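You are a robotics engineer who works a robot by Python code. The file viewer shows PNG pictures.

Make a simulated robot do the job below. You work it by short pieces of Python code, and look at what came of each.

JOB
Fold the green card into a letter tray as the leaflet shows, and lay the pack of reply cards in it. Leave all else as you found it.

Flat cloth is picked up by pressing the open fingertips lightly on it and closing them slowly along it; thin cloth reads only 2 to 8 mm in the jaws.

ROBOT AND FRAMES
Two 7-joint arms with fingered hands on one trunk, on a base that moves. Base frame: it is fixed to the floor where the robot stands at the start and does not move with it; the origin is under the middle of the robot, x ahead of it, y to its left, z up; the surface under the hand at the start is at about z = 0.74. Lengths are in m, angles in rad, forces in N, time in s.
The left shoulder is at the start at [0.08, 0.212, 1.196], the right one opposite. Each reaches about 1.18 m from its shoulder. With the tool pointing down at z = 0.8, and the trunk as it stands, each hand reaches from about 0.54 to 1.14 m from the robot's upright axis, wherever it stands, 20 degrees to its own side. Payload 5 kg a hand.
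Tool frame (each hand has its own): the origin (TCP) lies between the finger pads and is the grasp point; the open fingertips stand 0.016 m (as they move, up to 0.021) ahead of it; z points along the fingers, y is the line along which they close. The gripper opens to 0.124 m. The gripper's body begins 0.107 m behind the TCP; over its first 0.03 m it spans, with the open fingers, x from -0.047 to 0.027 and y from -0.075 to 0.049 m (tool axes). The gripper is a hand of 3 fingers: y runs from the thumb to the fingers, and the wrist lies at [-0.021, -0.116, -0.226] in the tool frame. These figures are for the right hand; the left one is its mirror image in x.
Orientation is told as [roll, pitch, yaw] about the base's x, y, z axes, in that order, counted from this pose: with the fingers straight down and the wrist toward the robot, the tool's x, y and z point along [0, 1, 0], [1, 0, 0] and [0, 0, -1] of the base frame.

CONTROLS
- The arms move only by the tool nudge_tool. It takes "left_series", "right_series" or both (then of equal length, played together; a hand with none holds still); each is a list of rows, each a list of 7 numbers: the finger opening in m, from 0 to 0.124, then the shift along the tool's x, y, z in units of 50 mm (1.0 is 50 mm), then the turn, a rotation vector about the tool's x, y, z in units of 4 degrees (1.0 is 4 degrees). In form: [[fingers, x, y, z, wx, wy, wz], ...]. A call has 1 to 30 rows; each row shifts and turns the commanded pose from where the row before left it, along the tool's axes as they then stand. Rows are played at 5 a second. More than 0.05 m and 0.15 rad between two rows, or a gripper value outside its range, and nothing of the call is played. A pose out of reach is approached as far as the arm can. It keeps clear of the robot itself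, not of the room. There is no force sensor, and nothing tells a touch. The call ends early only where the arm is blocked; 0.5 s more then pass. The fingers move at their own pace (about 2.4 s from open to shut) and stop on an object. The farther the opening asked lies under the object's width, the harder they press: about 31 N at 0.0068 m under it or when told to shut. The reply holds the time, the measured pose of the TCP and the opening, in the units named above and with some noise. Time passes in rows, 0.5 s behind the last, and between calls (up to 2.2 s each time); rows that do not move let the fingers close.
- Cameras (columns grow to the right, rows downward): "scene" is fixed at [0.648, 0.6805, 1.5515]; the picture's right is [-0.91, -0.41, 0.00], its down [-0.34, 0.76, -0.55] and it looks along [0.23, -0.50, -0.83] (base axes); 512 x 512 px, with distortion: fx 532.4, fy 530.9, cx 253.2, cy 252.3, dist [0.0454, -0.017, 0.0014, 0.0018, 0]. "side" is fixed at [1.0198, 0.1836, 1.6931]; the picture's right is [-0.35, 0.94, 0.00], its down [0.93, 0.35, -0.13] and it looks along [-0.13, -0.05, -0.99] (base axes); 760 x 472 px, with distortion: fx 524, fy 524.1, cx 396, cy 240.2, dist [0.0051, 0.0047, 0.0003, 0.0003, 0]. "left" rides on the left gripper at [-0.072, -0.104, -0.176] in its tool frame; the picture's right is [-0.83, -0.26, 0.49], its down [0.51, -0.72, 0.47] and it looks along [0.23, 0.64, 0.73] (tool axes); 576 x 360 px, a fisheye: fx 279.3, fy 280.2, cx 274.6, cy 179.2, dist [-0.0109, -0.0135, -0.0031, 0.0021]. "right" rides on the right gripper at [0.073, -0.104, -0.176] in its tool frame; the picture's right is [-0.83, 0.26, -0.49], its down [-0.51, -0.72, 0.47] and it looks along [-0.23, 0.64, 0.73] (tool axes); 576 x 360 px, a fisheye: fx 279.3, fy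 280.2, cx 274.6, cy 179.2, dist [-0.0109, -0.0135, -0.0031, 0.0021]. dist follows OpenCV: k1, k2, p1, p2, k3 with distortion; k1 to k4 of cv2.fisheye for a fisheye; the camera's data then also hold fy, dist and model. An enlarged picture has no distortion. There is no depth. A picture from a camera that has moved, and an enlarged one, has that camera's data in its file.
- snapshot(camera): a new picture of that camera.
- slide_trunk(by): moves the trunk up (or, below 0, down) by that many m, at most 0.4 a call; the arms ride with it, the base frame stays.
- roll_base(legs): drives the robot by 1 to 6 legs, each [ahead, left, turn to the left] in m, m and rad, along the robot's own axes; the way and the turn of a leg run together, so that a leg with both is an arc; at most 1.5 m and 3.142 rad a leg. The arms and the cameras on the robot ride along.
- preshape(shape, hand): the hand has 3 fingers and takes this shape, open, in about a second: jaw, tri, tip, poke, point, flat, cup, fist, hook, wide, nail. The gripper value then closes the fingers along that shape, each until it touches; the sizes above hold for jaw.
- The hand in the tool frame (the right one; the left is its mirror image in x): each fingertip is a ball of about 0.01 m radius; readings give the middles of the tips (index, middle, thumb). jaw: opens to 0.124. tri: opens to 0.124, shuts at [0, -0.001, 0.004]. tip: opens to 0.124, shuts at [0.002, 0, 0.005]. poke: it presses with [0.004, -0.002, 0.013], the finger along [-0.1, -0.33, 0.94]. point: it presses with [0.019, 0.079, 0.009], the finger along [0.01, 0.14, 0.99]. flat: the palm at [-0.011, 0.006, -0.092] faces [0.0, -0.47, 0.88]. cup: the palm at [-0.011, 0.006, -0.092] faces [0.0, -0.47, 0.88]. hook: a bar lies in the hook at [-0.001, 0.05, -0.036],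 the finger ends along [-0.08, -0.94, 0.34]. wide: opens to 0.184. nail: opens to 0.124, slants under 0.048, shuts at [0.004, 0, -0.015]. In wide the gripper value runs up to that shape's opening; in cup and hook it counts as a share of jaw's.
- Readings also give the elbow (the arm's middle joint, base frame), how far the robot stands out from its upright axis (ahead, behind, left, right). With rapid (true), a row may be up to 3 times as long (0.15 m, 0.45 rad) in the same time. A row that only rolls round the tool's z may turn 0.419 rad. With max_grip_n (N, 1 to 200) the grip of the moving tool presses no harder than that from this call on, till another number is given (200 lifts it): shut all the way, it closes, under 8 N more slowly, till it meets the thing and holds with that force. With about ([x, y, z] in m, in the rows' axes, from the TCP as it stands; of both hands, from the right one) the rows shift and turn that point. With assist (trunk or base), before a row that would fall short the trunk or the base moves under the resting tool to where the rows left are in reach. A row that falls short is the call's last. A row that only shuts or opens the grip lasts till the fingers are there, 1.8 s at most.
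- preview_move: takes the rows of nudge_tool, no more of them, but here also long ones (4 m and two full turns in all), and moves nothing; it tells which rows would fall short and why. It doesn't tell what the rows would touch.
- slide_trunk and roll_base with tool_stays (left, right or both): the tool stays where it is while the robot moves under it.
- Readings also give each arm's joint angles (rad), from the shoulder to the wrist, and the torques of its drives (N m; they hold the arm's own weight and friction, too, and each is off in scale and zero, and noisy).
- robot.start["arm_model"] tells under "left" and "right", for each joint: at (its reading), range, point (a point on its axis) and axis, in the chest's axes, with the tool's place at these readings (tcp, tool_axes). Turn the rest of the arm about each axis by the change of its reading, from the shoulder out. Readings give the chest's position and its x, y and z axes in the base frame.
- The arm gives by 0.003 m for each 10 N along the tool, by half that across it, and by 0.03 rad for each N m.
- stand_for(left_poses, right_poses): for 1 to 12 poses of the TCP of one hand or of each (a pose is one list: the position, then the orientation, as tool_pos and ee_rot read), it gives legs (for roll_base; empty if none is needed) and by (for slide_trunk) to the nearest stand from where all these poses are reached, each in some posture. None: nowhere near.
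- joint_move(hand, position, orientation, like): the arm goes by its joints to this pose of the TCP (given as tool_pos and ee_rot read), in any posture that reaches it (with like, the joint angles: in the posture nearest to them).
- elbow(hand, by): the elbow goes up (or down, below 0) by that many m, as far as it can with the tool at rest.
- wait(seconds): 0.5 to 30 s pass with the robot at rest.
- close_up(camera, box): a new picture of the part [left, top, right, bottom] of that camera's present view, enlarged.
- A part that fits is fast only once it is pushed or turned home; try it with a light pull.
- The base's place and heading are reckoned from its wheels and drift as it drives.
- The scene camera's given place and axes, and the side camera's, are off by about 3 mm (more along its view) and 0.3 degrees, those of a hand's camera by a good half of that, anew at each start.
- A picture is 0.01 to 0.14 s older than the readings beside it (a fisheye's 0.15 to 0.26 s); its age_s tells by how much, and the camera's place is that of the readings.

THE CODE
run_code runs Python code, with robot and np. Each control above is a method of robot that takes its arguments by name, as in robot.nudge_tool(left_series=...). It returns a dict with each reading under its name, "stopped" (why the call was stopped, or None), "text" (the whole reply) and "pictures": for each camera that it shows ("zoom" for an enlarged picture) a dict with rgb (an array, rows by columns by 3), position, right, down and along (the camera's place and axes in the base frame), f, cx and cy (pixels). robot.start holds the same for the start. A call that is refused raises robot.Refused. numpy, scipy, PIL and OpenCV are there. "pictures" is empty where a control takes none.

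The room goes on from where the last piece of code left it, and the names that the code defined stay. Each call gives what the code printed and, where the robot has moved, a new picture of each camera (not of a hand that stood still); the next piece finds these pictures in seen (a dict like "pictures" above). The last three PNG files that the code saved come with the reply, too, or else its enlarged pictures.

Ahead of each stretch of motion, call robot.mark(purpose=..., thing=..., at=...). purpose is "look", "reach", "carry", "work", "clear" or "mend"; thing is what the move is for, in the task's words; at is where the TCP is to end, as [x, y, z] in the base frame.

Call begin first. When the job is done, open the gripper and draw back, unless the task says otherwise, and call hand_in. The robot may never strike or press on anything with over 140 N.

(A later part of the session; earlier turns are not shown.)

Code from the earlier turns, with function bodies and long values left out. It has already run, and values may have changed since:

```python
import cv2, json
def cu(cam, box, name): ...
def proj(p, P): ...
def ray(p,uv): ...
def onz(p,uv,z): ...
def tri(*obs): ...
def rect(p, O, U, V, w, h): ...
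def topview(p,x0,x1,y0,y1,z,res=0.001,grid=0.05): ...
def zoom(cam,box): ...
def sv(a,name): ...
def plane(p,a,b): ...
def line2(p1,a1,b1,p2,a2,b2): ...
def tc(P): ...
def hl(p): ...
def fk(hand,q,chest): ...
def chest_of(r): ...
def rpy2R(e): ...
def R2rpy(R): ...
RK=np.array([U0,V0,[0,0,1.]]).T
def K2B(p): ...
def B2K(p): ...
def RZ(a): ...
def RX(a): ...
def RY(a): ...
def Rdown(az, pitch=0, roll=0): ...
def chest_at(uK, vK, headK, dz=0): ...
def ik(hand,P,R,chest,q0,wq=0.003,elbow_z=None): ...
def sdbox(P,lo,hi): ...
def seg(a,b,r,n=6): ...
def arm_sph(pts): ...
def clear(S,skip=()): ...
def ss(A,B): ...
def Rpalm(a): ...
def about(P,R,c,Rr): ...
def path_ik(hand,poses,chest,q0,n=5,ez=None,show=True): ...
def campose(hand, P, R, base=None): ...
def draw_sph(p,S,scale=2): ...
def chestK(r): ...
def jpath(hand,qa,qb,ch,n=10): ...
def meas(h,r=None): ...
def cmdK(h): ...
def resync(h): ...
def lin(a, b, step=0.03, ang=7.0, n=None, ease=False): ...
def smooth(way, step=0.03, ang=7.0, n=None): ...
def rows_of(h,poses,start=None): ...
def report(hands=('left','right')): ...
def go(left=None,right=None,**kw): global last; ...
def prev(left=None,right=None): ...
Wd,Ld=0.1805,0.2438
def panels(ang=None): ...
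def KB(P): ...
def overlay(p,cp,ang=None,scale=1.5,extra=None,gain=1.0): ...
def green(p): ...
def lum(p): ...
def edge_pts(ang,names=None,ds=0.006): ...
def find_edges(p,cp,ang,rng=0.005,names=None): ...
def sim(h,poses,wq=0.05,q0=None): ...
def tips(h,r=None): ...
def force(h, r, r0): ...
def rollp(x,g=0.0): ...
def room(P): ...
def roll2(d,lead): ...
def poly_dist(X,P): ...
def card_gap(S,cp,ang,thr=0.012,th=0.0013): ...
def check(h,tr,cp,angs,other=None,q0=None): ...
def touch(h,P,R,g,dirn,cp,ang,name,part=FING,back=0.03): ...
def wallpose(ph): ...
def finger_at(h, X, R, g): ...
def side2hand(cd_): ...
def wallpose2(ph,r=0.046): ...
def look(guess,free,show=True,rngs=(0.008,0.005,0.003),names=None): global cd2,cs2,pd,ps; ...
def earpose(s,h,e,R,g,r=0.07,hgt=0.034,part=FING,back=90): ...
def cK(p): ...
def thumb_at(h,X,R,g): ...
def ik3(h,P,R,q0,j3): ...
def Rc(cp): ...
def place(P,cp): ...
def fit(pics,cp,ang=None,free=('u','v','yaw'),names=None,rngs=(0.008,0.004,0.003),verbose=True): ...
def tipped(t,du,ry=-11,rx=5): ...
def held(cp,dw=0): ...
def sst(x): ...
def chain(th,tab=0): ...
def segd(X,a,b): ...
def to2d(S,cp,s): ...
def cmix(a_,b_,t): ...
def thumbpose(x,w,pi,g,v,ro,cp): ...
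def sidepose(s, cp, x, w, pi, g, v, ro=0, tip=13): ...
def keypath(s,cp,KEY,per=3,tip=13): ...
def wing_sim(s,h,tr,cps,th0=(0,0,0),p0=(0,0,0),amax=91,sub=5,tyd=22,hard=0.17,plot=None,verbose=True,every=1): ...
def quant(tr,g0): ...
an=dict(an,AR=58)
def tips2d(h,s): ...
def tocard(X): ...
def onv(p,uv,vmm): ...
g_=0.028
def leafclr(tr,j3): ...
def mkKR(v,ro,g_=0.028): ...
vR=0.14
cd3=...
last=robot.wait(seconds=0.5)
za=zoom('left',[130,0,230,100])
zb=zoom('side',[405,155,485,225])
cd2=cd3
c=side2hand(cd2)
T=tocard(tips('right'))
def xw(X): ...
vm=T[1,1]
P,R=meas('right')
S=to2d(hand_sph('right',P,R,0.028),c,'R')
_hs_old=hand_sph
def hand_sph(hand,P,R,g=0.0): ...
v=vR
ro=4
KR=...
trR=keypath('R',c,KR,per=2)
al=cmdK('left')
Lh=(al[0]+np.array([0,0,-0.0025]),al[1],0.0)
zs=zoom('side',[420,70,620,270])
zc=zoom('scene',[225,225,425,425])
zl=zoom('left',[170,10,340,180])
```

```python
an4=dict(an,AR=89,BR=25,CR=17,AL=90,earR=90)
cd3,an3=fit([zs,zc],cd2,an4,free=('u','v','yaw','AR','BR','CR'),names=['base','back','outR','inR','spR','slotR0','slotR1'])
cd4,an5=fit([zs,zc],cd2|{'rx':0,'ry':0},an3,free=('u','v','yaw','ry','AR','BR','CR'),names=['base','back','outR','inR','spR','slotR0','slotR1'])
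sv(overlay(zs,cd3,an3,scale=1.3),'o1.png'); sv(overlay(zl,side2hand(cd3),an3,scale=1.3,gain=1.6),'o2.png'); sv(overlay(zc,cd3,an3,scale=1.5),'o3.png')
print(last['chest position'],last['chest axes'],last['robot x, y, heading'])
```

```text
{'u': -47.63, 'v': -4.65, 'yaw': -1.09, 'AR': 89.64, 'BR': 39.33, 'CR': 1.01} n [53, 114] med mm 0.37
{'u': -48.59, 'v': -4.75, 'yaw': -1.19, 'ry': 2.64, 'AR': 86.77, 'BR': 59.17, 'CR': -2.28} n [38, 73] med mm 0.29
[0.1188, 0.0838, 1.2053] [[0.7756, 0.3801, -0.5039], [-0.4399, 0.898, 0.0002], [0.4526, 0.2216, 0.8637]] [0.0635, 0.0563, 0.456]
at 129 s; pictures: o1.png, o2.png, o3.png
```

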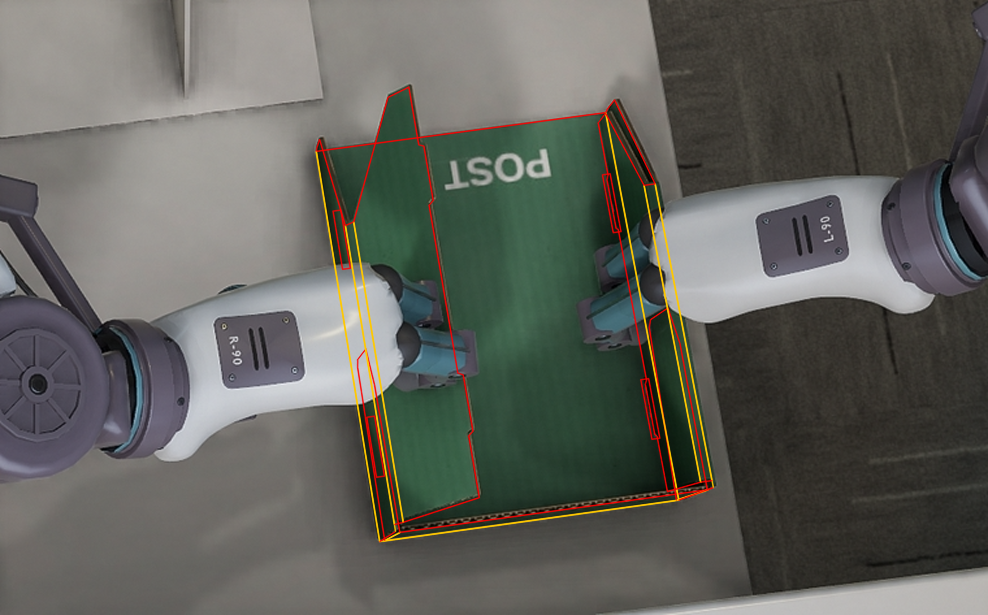

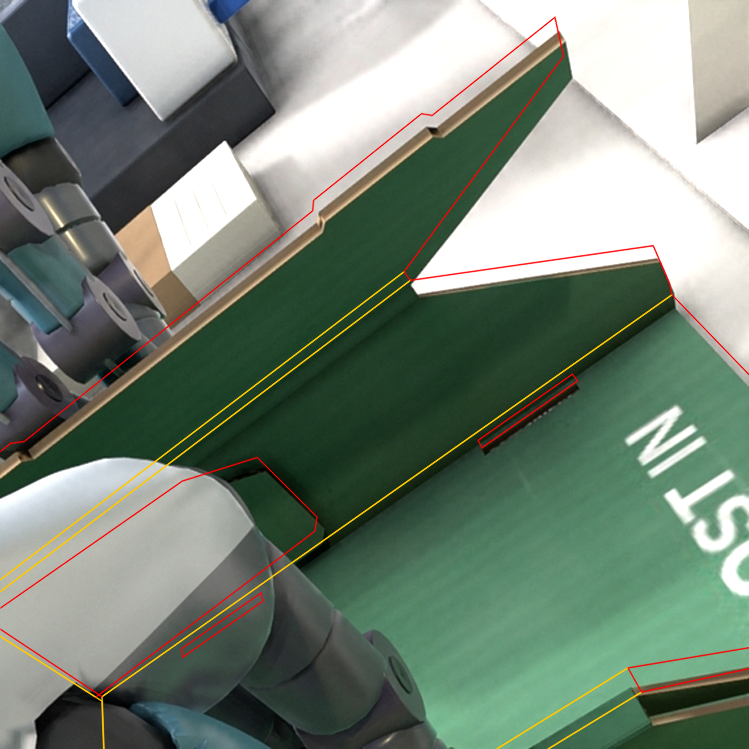

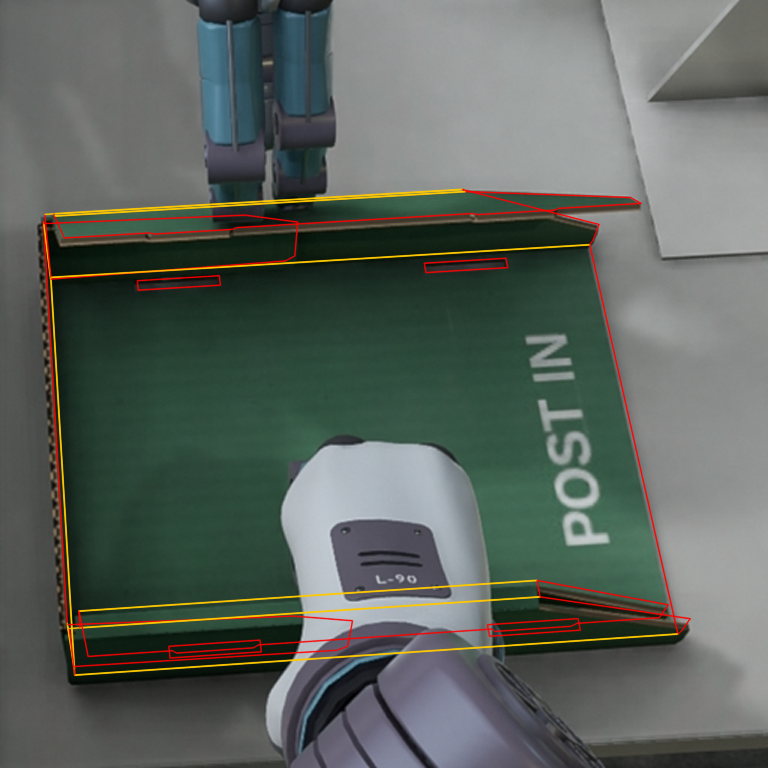

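```python
cd2=cd3; c=side2hand(cd2)
KR2=[(14,87,24,g_,v,ro),(32.5,73,25,g_,v,ro),(37,57,18,g_,v,ro*0.8),(37,43.5,7,g_,v,ro*0.5),(33.5,33,-3,g_,v,ro*0.2),(30.5,24.5,-7,g_,v,0),(30,17.5,-8,g_,v,0)]
tr2=keypath('R',c,KR2,per=3)[1:]
print(leafclr(tr2,-1.95))
robot.mark(purpose='work',thing='right inner wall of the green card',at=K2B(tr2[-1][0]).tolist())
go(right=tr2)
print(tips2d('left','L'),tips2d('right','R'))
zs=zoom('side',[420,70,620,270]); zl=zoom('left',[210,60,340,190]); zr=zoom('right',[130,130,250,250])
```

```text
([18, 15, 12, 13, 16, 21, 26, 32, 38, 44, 49, 51, 52, 53, 53, 52, 51, 50], {'leaflet': 0.012, 'table': 0.01})
right K [0.1268 0.1404 0.0254] err mm [-1.   0.3  0.7] deg [0.  0.1 0.1] g 0.0287 q [2.272, 0.667, -2.224, 1.623, -0.92, 0.7, 2.056] elbow [ 0.46 -0.13  0.49] arm clear {}
t 133.0 stopped None
[[13.6, 16.2], [14.7, 17.4], [-9.7, 18.3]] [[30.6, 17.7], [31.9, 17.8], [-17.0, 25.4]]
at 133 s; pictures: scene, right, side, 222_zoom.png, 223_zoom.png, 224_zoom.png
```

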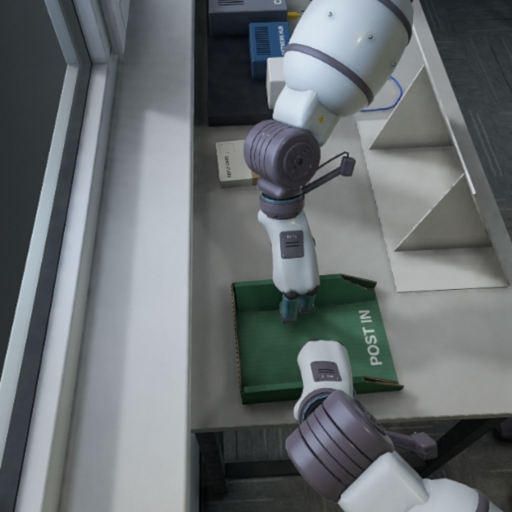

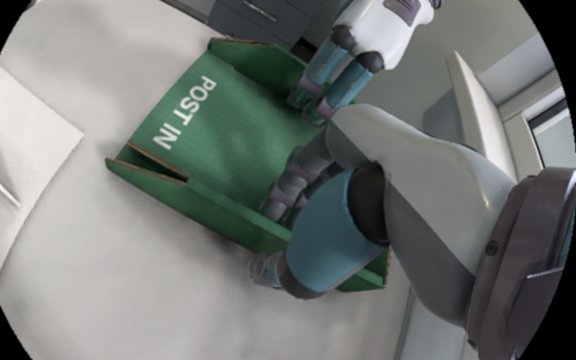

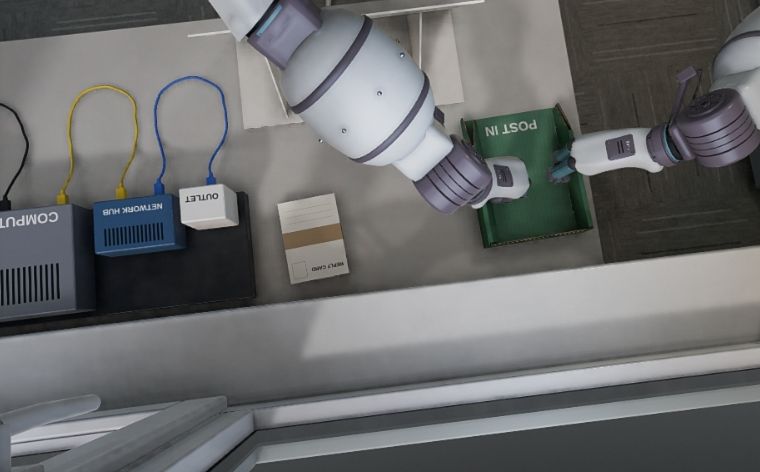

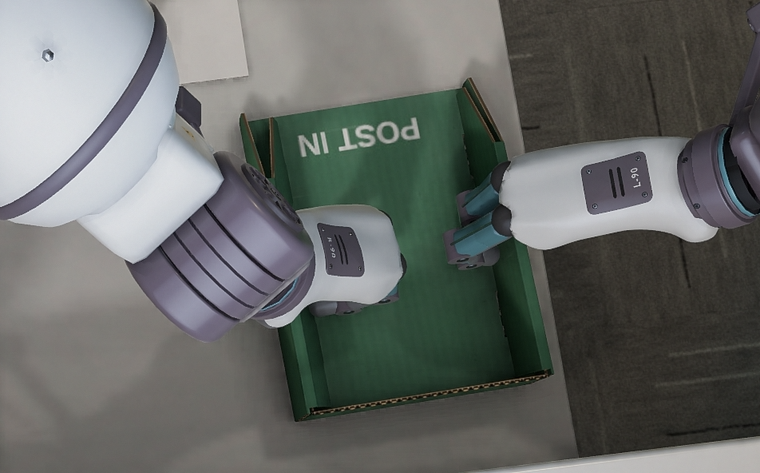

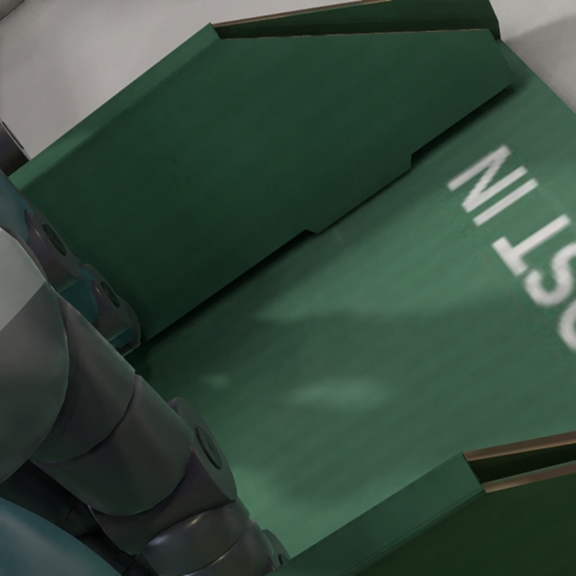

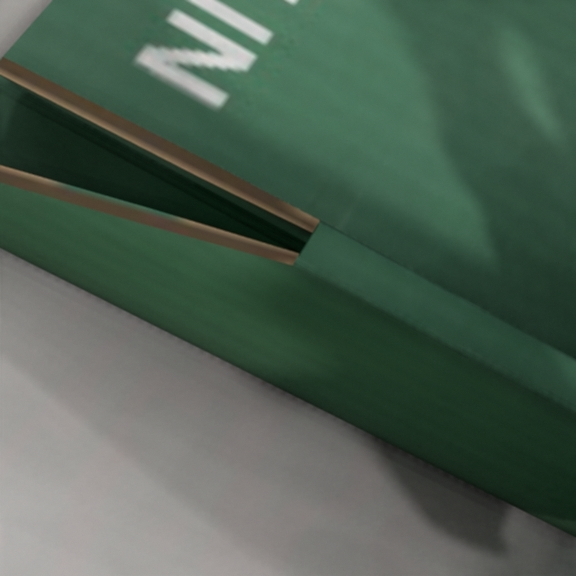

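```python
zc=zoom('scene',[225,225,425,425])
an4=dict(an,AR=89,BR=85,CR=78,AL=90,earR=90)
cd3,an3=fit([zs,zc],cd2|{'yaw':0.3,'u':-0.046,'v':-0.003},an4,free=('u','v','yaw','AR','CR'),names=['base','back','outR','inR','spR','outL','spL'])
sv(overlay(zs,cd3,an3,scale=1.3),'o1.png'); sv(overlay(zc,cd3,an3,scale=1.5),'o3.png')
c_old=c; cd2=cd3; c=side2hand(cd2)
print(tips2d('left','L'),tips2d('right','R'),last['right_fingertips'])
zr2=zoom('right',[95,125,205,235])
sv(overlay(zr2,c,an3,scale=1.2),'o2.png')
```

```text
{'u': -48.71, 'v': -3.06, 'yaw': -0.03, 'AR': 87.68, 'CR': 76.57} n [54, 101] med mm 0.57
[[16.9, 16.2], [18.4, 17.4], [-6.2, 18.3]] [[27.0, 17.7], [27.8, 17.8], [-20.8, 25.4]] [[0.0091, 0.0237, 0.0051], [-0.0163, 0.0249, 0.0048], [-0.0003, -0.0245, 0.004]]
at 133 s; pictures: o1.png, o3.png, o2.png
```

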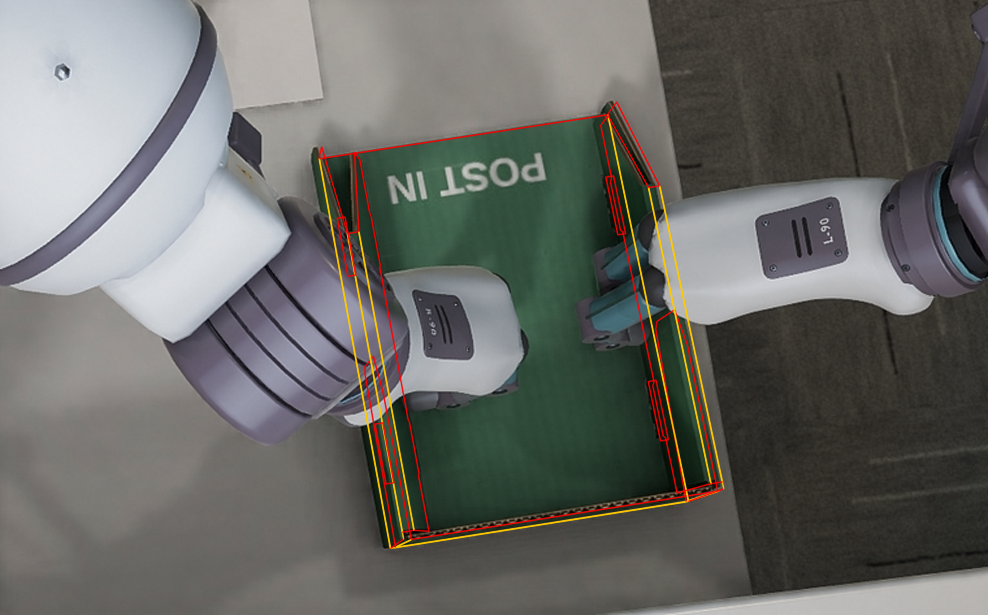

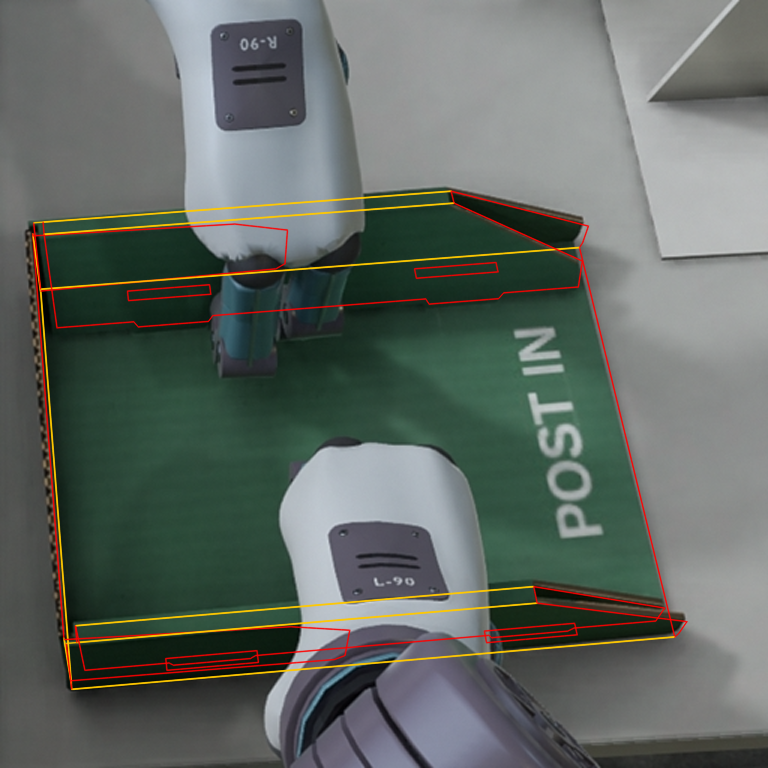

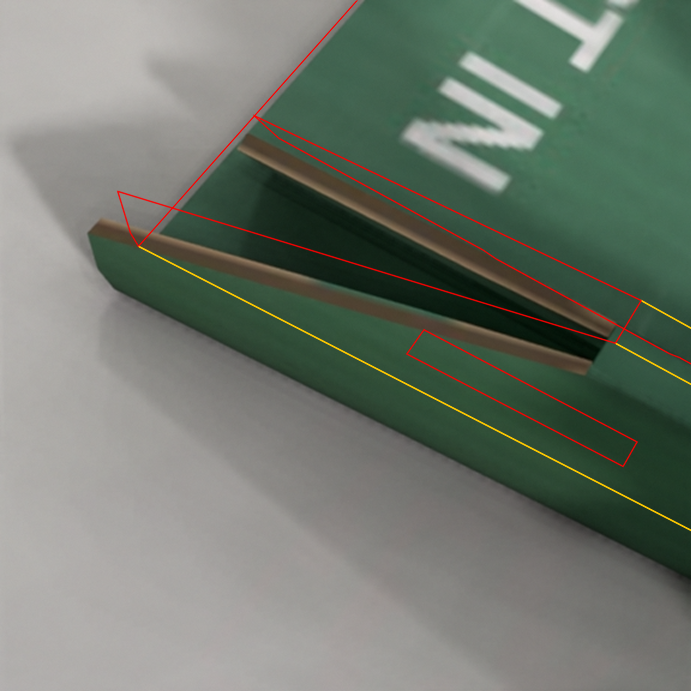

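```python
c=dict(c,u=c['u']+0.0028)
a=cmdK('right'); yaw0=c_old['yaw']
Rcz=RZ(c['yaw']); pv=np.array([0,-0.007,0.003]); piv=a[0]+a[1]@pv
tr=[(a[0],a[1],0.0)]
for k,(dp,dx,dw) in enumerate(((3,0.5,0.3),(6,2.0,0.6),(9,3.7,0.9),(11.5,5.4,1.1),(14,7.0,1.3),(16,8.0,1.5))):
    R=RZ(yaw0+(c['yaw']-yaw0)*(k+1)/6)@Rdown(180,-8+dp,0)
    tr.append((piv-R@pv+Rcz@np.array([dx,0,dw])/1000,R,0.0))
print(leafclr(tr,-2.1))
robot.mark(purpose='work',thing='right inner wall of the green card, tabs into the slots',at=K2B(tr[-1][0]).tolist())
go(right=tr,max_grip_n=40)
print(tips2d('left','L'),tips2d('right','R'),last['right_fingertips'])
zl=zoom('left',[210,60,340,190]); zr=zoom('right',[95,125,205,235])
```

```text
([70, 66, 61, 55, 51, 46, 43], {'table': 0.011, 'leaflet': 0.043})
right K [0.1383 0.1392 0.0283] err mm [ 1.7 -0.8  0.2] deg [ 0.2 -0.2  0.2] g 0.0149 q [2.084, 0.813, -2.002, 1.569, -0.707, 0.768, 1.731] elbow [ 0.51 -0.16  0.43] arm clear {'leaflet': 0.03}
t 135.7 stopped None
[[12.9, 16.1], [14.9, 17.2], [-9.8, 18.0]] [[12.7, 27.0], [12.6, 28.7], [-11.0, 28.0]] [[0.0077, 0.0171, 0.0042], [-0.0144, 0.0171, 0.0026], [0.0002, -0.0063, 0.0]]
at 136 s; pictures: scene, right, side, 229_zoom.png, 230_zoom.png
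```

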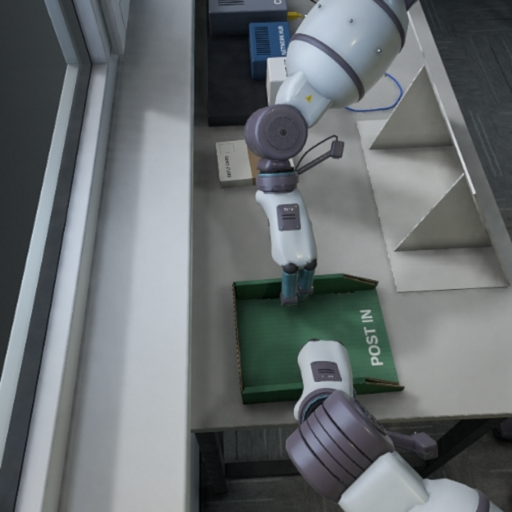

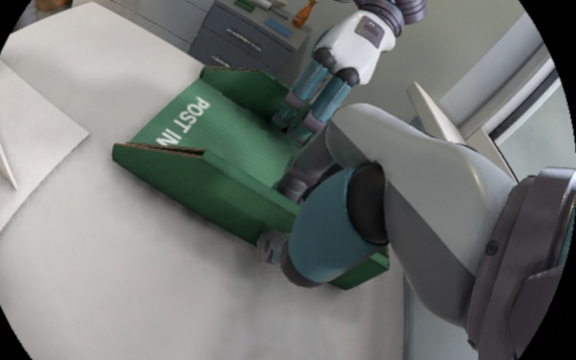

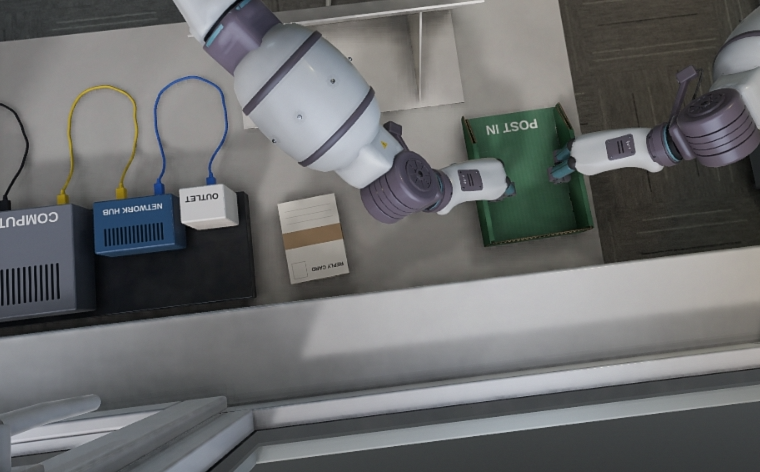

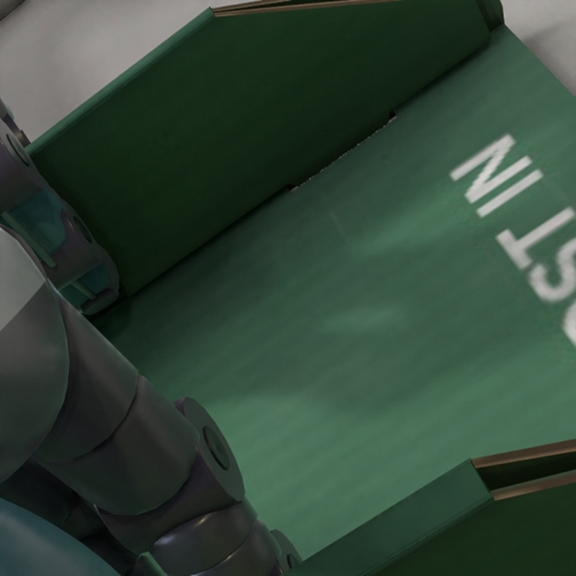

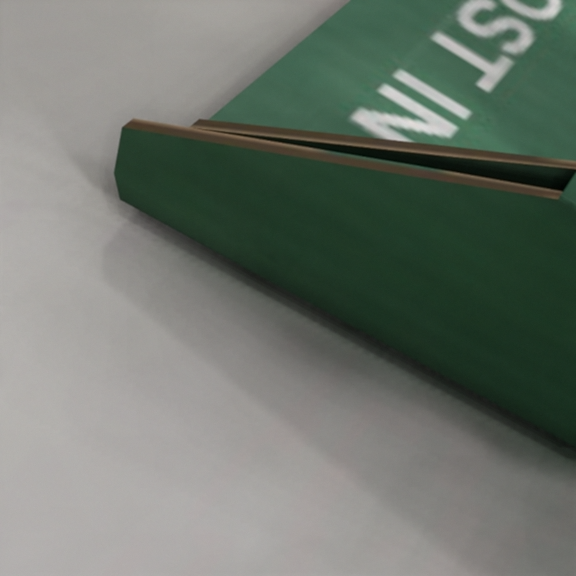

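```python
al=cmdK('left'); ar=cmdK('right'); d=np.array([0.04,0,0])
L1=(al[0]+d+[0.001,0.001,0.0005],al[1],0.0); R1=(ar[0]+d+[0,0,-0.003],ar[1],0.0)
tl=lin(al,L1,n=4,ease=True); trr=lin(ar,R1,n=4,ease=True)
L2=(L1[0]+[-0.004,0,0.075],al[1],0.04); R2=(R1[0]+[0.004,0,0.07],ar[1],0.04)
print(leafclr(trr+[R2],-2.0))
robot.mark(purpose='carry',thing='letter tray, back from the end of the table',at=K2B(R1[0]).tolist())
go(left=tl,right=trr)
robot.mark(purpose='clear',thing='letter tray',at=K2B(R2[0]).tolist())
L1o=(L1[0],L1[1],0.04); R1o=(R1[0],R1[1],0.04)
go(left=[L1o]+lin(L1o,L2,n=3),right=[R1o]+lin(R1o,R2,n=3))
zs=zoom('side',[400,70,600,270]); zl=zoom('left',[200,100,420,300]); zr=zoom('right',[100,60,320,260])
```

```text
([29, 27, 24, 23, 63], {'table': 0.013, 'leaflet': 0.023})
left K [-0.0135  0.1218  0.019 ] err mm [ 0.7  0.4 -0.3] deg [-0.1 -0.3  0.4] g 0.015 q [1.405, 0.581, -1.028, 1.677, 1.429, -1.196, -0.702] elbow [-0.47 -0.13  0.19] arm clear {}
right K [0.1771 0.1385 0.0254] err mm [ 0.5 -1.5  0.3] deg [ 0.2 -0.3  0.2] g 0.0145 q [2.068, 0.86, -1.984, 1.541, -0.696, 0.824, 1.676] elbow [ 0.53 -0.18  0.42] arm clear {'leaflet': 0.022}
t 137.0 stopped None
left K [-0.0172  0.1224  0.0954] err mm [0.9 1.  1.1] deg [-0.1  0.   0. ] g 0.0408 q [1.489, 0.604, -1.0, 1.745, 1.478, -1.271, -0.621] elbow [-0.48 -0.11  0.22] arm clear {}
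right K [0.1818 0.138  0.0945] err mm [ 1.2 -2.  -0.6] deg [ 0.1 -0.3  0.1] g 0.0408 q [2.183, 0.901, -1.993, 1.602, -0.696, 0.878, 1.752] elbow [ 0.54 -0.2   0.46] arm clear {}
t 139.9 stopped None
at 140 s; pictures: scene, right, left, side, 234_zoom.png, 235_zoom.png, 236_zoom.png
```

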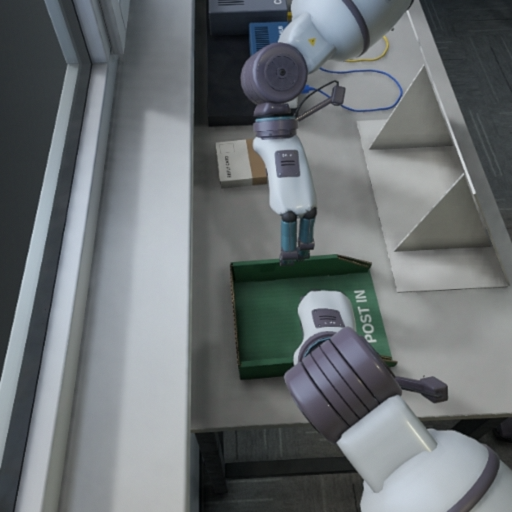

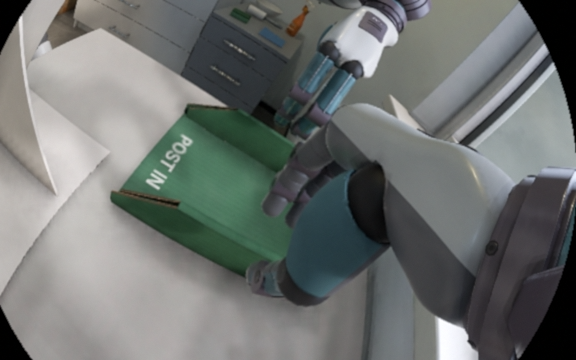

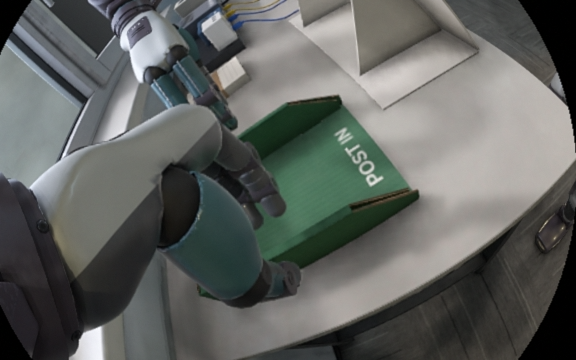

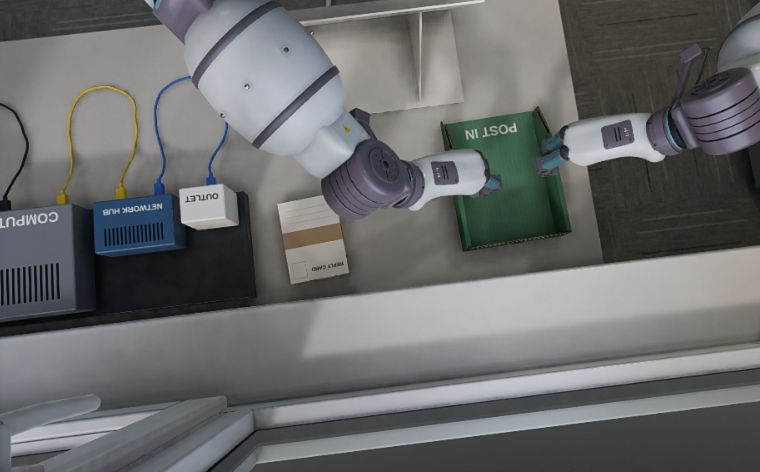

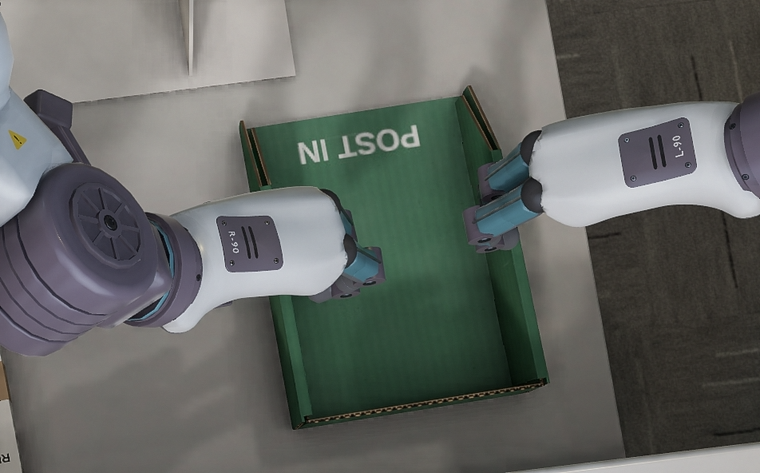

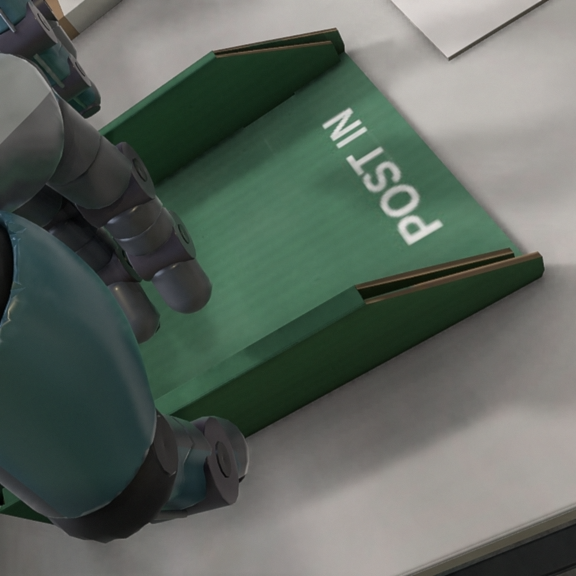

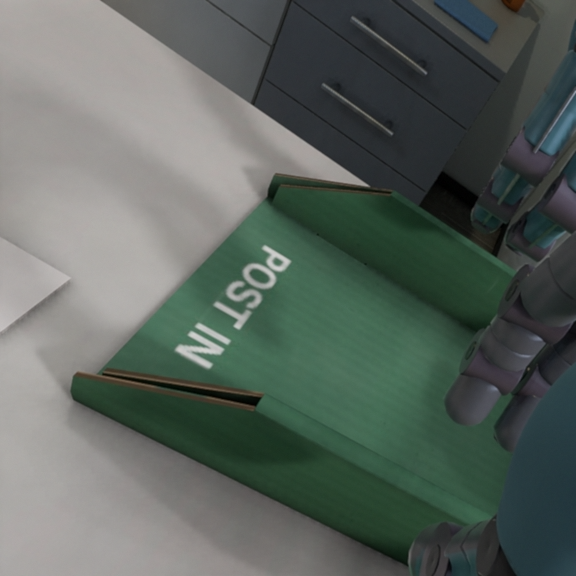

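```python
zc=zoom('scene',[215,215,415,415])
anF=dict(back=89,earL=90,earR=90,AL=89,BL=90,CL=90,AR=89,BR=90,CR=90)
cd3,an3=fit([zs,zc],cd2|{'u':-0.0055,'v':0.0,'yaw':0.5},anF,free=('u','v','yaw','back'),names=['base','back','outR','inR','outL','inL'])
sv(overlay(zs,cd3,an3,scale=1.3),'o1.png')
zp=zoom('side',[255,180,375,300]); 
PK=np.array([(0.3826,0.2481,0.017),(0.3883,0.1005,0.017),(0.4928,0.1048,0.017),(0.4866,0.2522,0.017)])
im=zp['rgb'].copy(); cv2.polylines(im,[np.round(proj(zp,KB(PK))).astype(np.int32)],True,(255,0,0),1); sv(im,'o2.png')
zt=zoom('left',[270,105,350,185]); zu=zoom('right',[190,105,270,185])
sv(np.hstack([np.clip(zt['rgb']*1.7,0,255).astype(np.uint8),np.clip(zu['rgb']*1.7,0,255).astype(np.uint8)]),'o3.png')
```

```text
{'u': -5.45, 'v': -1.64, 'yaw': -0.21, 'back': 89.1} n [72, 48] med mm 0.68
at 140 s; pictures: o1.png, o2.png, o3.png
```

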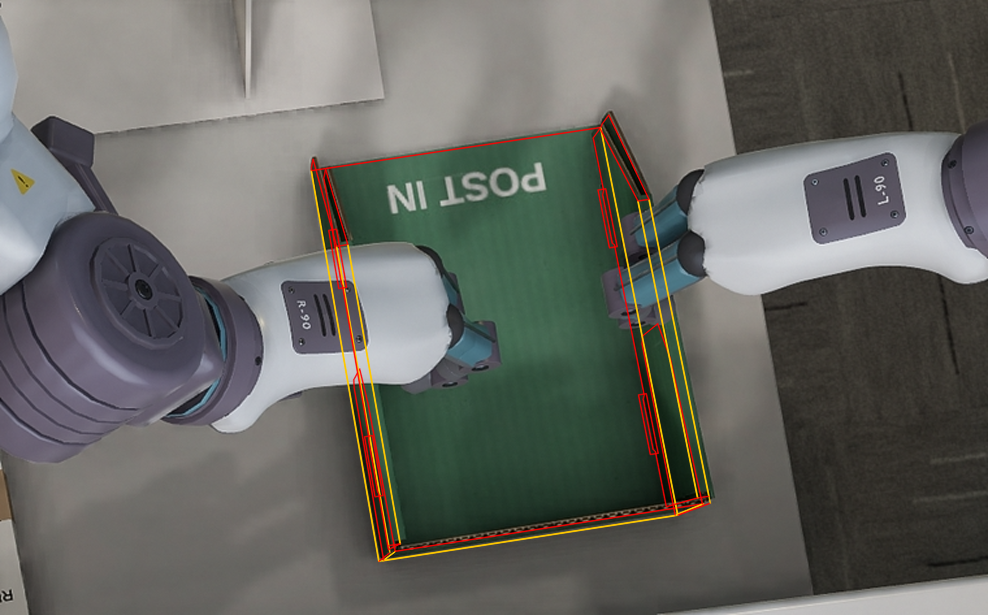

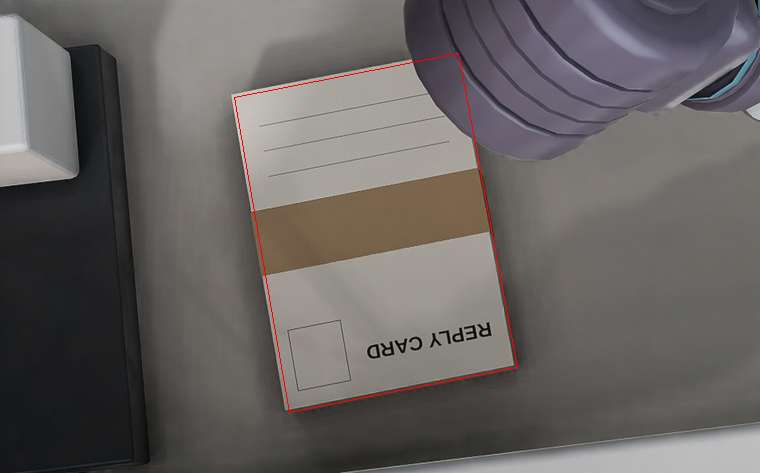

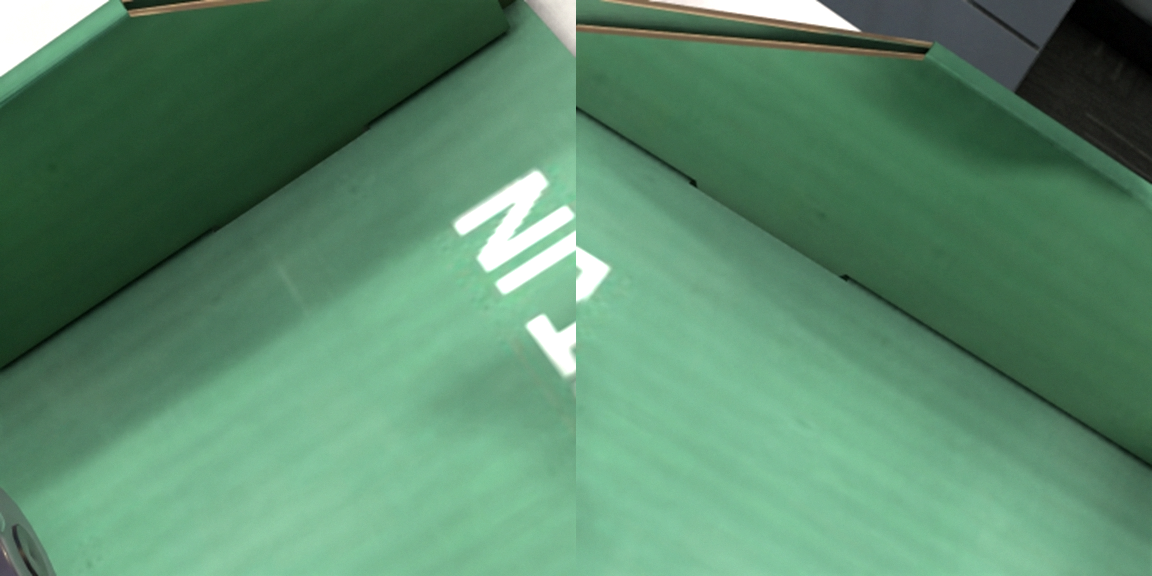

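```python
cd2=cd3; c=side2hand(cd2); an=dict(anF)
ar=cmdK('right'); al=cmdK('left')
Rp=Rdown(182.2,0,0); Pp=np.array([0.437,0.176,0.0145])
way=[ar,(np.array([0.30,0.158,0.105]),Rdown(181,4,0),0.124),(np.array([0.415,0.174,0.085]),Rp,0.124),(Pp+[0,0,0.04],Rp,0.124)]
trp=[(P,R,0.124) for P,R,g in smooth(way,step=0.03)]
dn=lin(trp[-1],(Pp,Rp,0.124),n=3)
print(len(trp))
for j3 in (-1.7,-1.85,-2.0): print(j3,leafclr(trp+dn,j3))
Ss=check('right',trp+dn,c,an)
Lr=(np.array([-0.15,0.07,0.16]),al[1],0.08)
tl=[(P,R,0.08) for P,R,g in lin(al,Lr,n=8,ease=True)]
SL=sim('left',tl)[-1]
prev(left=tl+[tl[-1]]*(len(trp+dn)-len(tl)),right=trp+dn)
```

```text
10
-1.7 ([32, 36, 39, 41, 42, 42, 42, 41, 38, 25, 17, 9, 1], {'leaflet': 0.001, 'pack': 0.006, 'table': 0.003, 'outlet': 0.046})
-1.85 ([50, 52, 54, 56, 57, 56, 56, 54, 51, 38, 31, 23, 15], {'leaflet': 0.015, 'pack': 0.006, 'table': 0.003, 'outlet': 0.046})
-2.0 ([67, 69, 70, 71, 72, 71, 70, 68, 63, 50, 43, 35, 28], {'pack': 0.006, 'table': 0.003, 'leaflet': 0.028, 'outlet': 0.046})
right 13 rows; end q [ 2.05  0.92 -2.    1.08 -0.67  1.21  1.33] elbow [ 0.55 -0.2   0.42] {'hand pack': 0.006, 'hand table': 0.003, 'arm leaflet': 0.028, 'hand outlet': 0.046} joint margin 0.56
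  card gaps (mm,row) {} other arm 1.000
left 8 rows; end q [ 1.45  0.89 -0.87  1.95  1.66 -1.33 -0.67] elbow [-0.59 -0.19  0.27] {} joint margin 0.56
every row is in reach
left fingertips at the last pose, as now bent (base frame): [[0.576, 0.428, 0.898], [0.596, 0.439, 0.898], [0.556, 0.485, 0.899]]
right fingertips at the last pose, as now bent (base frame): [[0.925, 0.021, 0.753], [0.947, 0.034, 0.753], [0.965, -0.027, 0.755]]
at 140 s; pictures: scene, side
```

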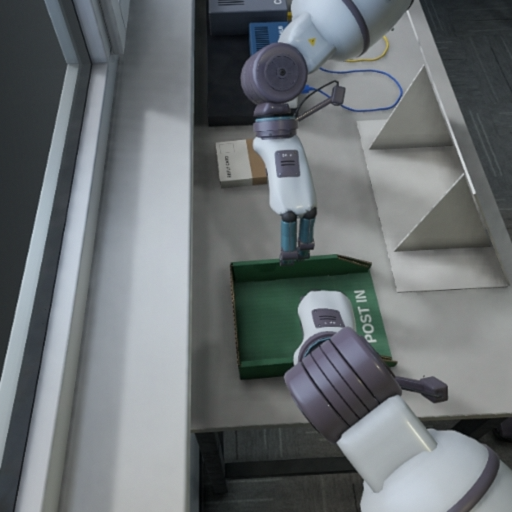

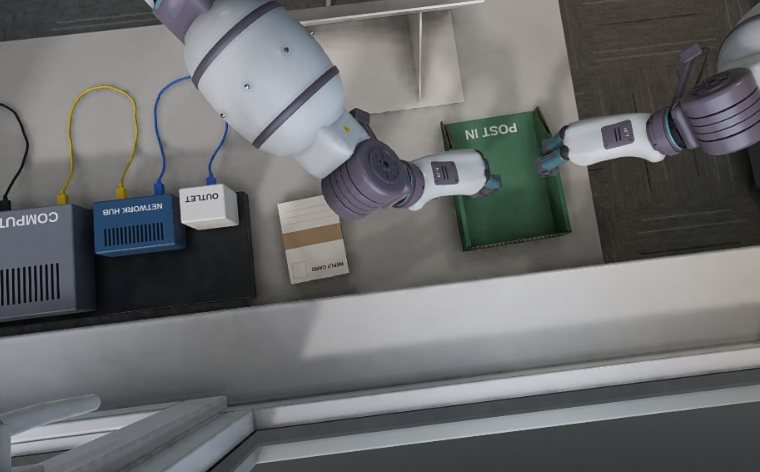

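```python
robot.mark(purpose='reach',thing='pack of reply cards',at=K2B(Pp).tolist())
go(left=tl,right=trp)
print(np.round(tips('right'),4),last['right_fingertips'])
p=last['pictures']['right']; im=cv2.resize(p['rgb'],None,fx=2,fy=2); 
for W in (0.017,-0.002):
    Q=PK.copy(); Q[:,2]=W; Q[:,0]-=0.0007
    for i in range(4):
        L=Q[i]+np.linspace(0,1,10)[:,None]*(Q[(i+1)%4]-Q[i]); cv2.polylines(im,[np.round((proj(p,KB(L))+.5)*2-.5).astype(np.int32)],False,(255,0,0),1)
sv(im,'o1.png')
```

```text
left K [-0.1477  0.0683  0.1577] err mm [ 2.3 -1.7 -2.3] deg [-0.1  0.   0. ] g 0.0781 q [1.445, 0.887, -0.873, 1.957, 1.653, -1.325, -0.658] elbow [-0.59 -0.19  0.27] arm clear {}
right K [0.4347 0.1786 0.0525] err mm [-2.3  2.6 -2. ] deg [-0.1  0.2  0.1] g 0.1184 q [2.103, 0.93, -1.997, 1.112, -0.682, 1.246, 1.368] elbow [ 0.55 -0.21  0.44] arm clear {'leaflet': 0.05}
t 142.4 stopped None
[[0.3659 0.1666 0.0485]
 [0.3626 0.1922 0.0483]
 [0.5066 0.182  0.05  ]] [[0.0092, 0.0692, 0.0043], [-0.0165, 0.0715, 0.0045], [-0.0006, -0.072, 0.0022]]
Traceback (most recent call last):
  File "code97", line 5, in <module>
    p=last['pictures']['right']; im=cv2.resize(p['rgb'],None,fx=2,fy=2);
      ~~~~~~~~~~~~~~~~^^^^^^^^^
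KeyError: 'right'
at 143 s; pictures: scene, right, left, side
```

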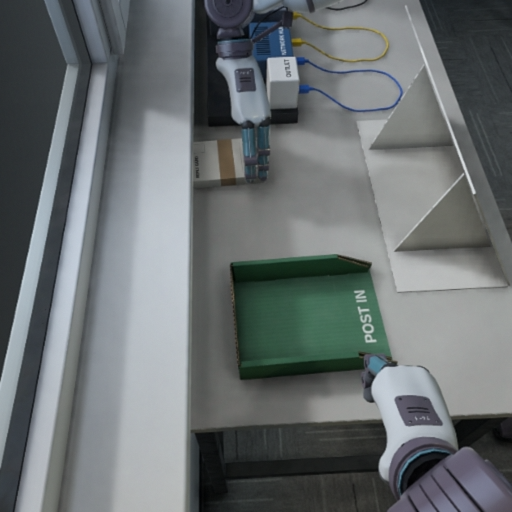

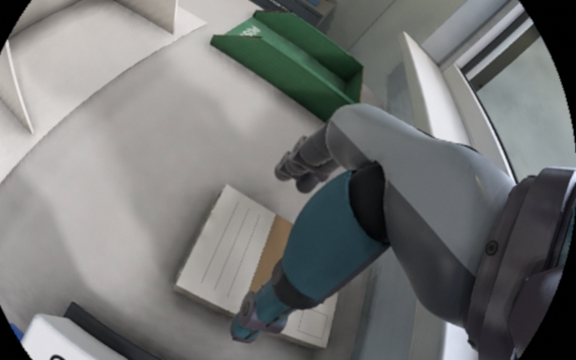

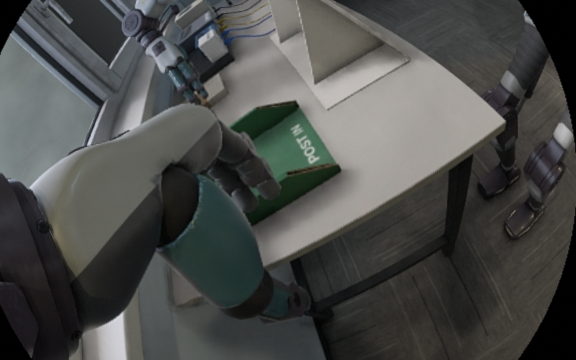

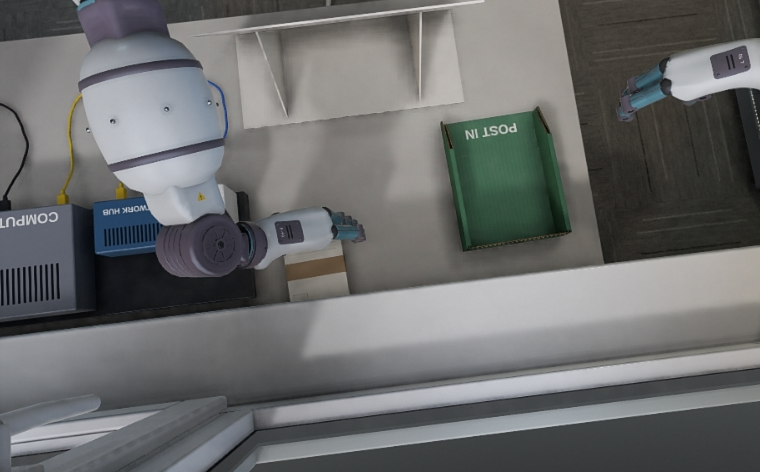

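```python
zp=zoom('side',[255,205,375,325]); zq=zoom('scene',[180,110,280,210]); zr=zoom('right',[160,165,355,360])
```

```text
at 143 s; pictures: 246_zoom.png, 247_zoom.png, 248_zoom.png
```

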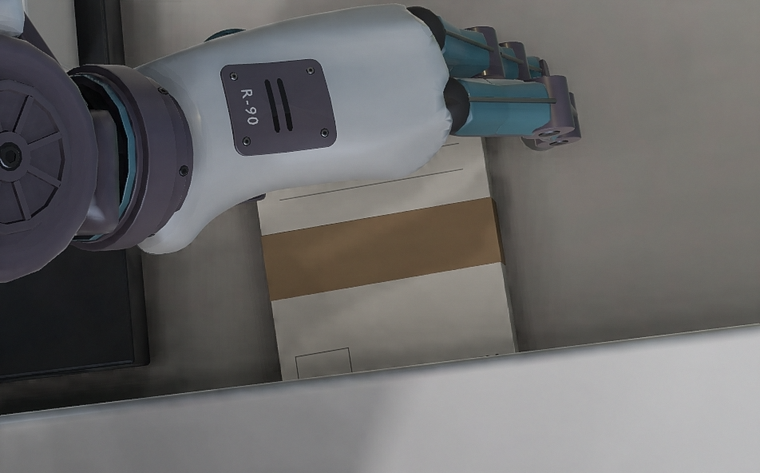

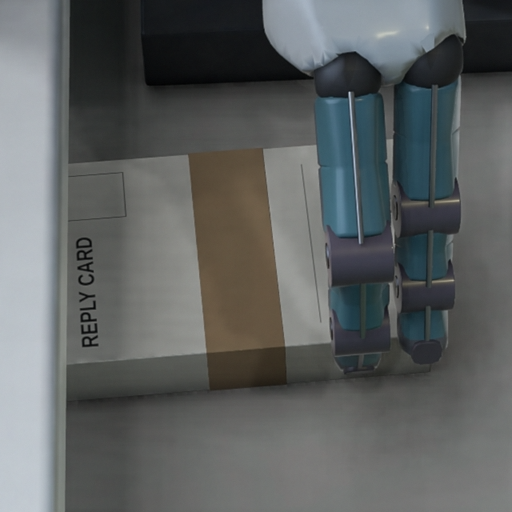

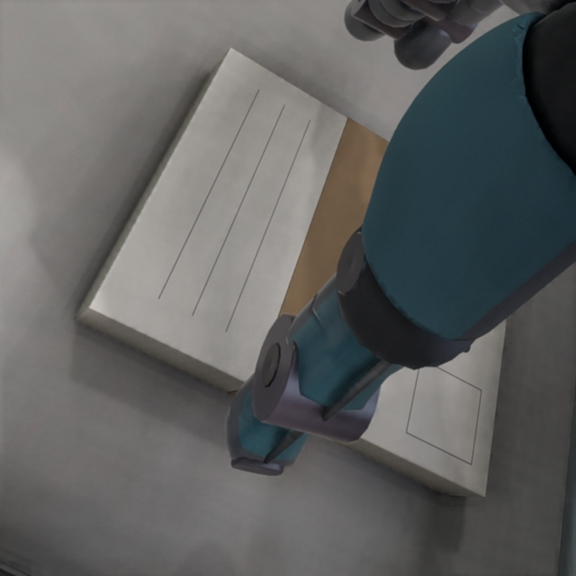

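```python
def onw(p,uv,w):
    o,d=ray(p,uv); t=(0.744+w-o[2])/d[2]; return np.round(B2K(o+t*d),4)
band=[('front-right',(261,236),(263,149)),('back-right',(271,300),(189,154)),('front-left',(491,197),(284,346)),('back-left',(501,262),(206,352))]
B=[]
for nm,ps,pq in band:
    X,e_=tri((zp,ps),(zq,pq)); B.append(onw(zp,ps,0.016)); print(nm,np.round(B2K(X),4),e_,onw(zp,ps,0.016),onw(zq,pq,0.016))
B=np.array(B); print('centre',B.mean(0),'yaw',np.degrees(np.arctan2(*((B[0]+B[1]-B[2]-B[3])[[1,0]]))))
for W in (0.013,0.016):
    C=np.array([onw(zr,uv,W) for uv in ((231,48),(88,308),(486,496))]); print(W,C.tolist(),'centre',(C[0]+C[2])/2,np.linalg.norm(C[1]-C[0]),np.linalg.norm(C[2]-C[1]),np.degrees(np.arctan2(*((C[1]-C[0])[[1,0]]))))
print('bottom edge from scene',onw(zq,(286,384),-0.0025),onw(zq,(209,390),-0.0025))
```

```text
front-right [0.493  0.2193 0.0237] [0.0031, 0.0031] [0.495  0.2153 0.016 ] [0.5001 0.2222 0.016 ]
back-right [0.4921 0.2488 0.0244] [0.0034, 0.0034] [0.4942 0.2447 0.016 ] [0.4999 0.2522 0.016 ]
front-left [0.3884 0.2181 0.0235] [0.0032, 0.0032] [0.3895 0.214  0.016 ] [0.3944 0.2211 0.016 ]
back-left [0.3882 0.2478 0.0233] [0.0032, 0.0032] [0.3892 0.244  0.016 ] [0.394 0.251 0.016]
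centre [0.442  0.2295 0.016 ] yaw 0.5443615727071858
0.013 [[0.388, 0.1305, 0.013], [0.4937, 0.1317, 0.013], [0.4908, 0.2814, 0.013]] centre [0.4394 0.2059 0.013 ] 0.10570681151184158 0.1497280868775127 0.6504444820105569
0.016 [[0.3902, 0.1302, 0.016], [0.4944, 0.1314, 0.016], [0.4915, 0.279, 0.016]] centre [0.4408 0.2046 0.016 ] 0.10420690955977921 0.14762848641099052 0.6598070643459306
bottom edge from scene [ 0.3912  0.221  -0.0025] [ 0.3908  0.251  -0.0025]
at 143 s; pictures: none, as the robot has not moved
```

```python
print({k:(z.get('age_s')) for k,z in (('side',zp),('scene',zq),('right',zr))})
last=robot.wait(seconds=1.0); report()
zp=zoom('side',[255,205,375,325]); zq=zoom('scene',[180,110,280,210]); zr=zoom('right',[160,165,355,360])
```

```text
{'side': 0.09, 'scene': 0.034, 'right': 0.196}
left K [-0.1477  0.0678  0.1578] err mm [ 2.3 -2.2 -2.2] deg [-0.1  0.   0. ] g 0.0781 q [1.443, 0.887, -0.873, 1.957, 1.653, -1.325, -0.658] elbow [-0.59 -0.19  0.27] arm clear {}
right K [0.4348 0.1781 0.0529] err mm [-2.2  2.1 -1.6] deg [0.  0.  0.1] g 0.1184 q [2.105, 0.932, -1.998, 1.115, -0.684, 1.243, 1.37] elbow [ 0.55 -0.21  0.43] arm clear {}
t 143.6 stopped None
at 144 s; pictures: scene, side, 250_zoom.png, 251_zoom.png, 252_zoom.png
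```

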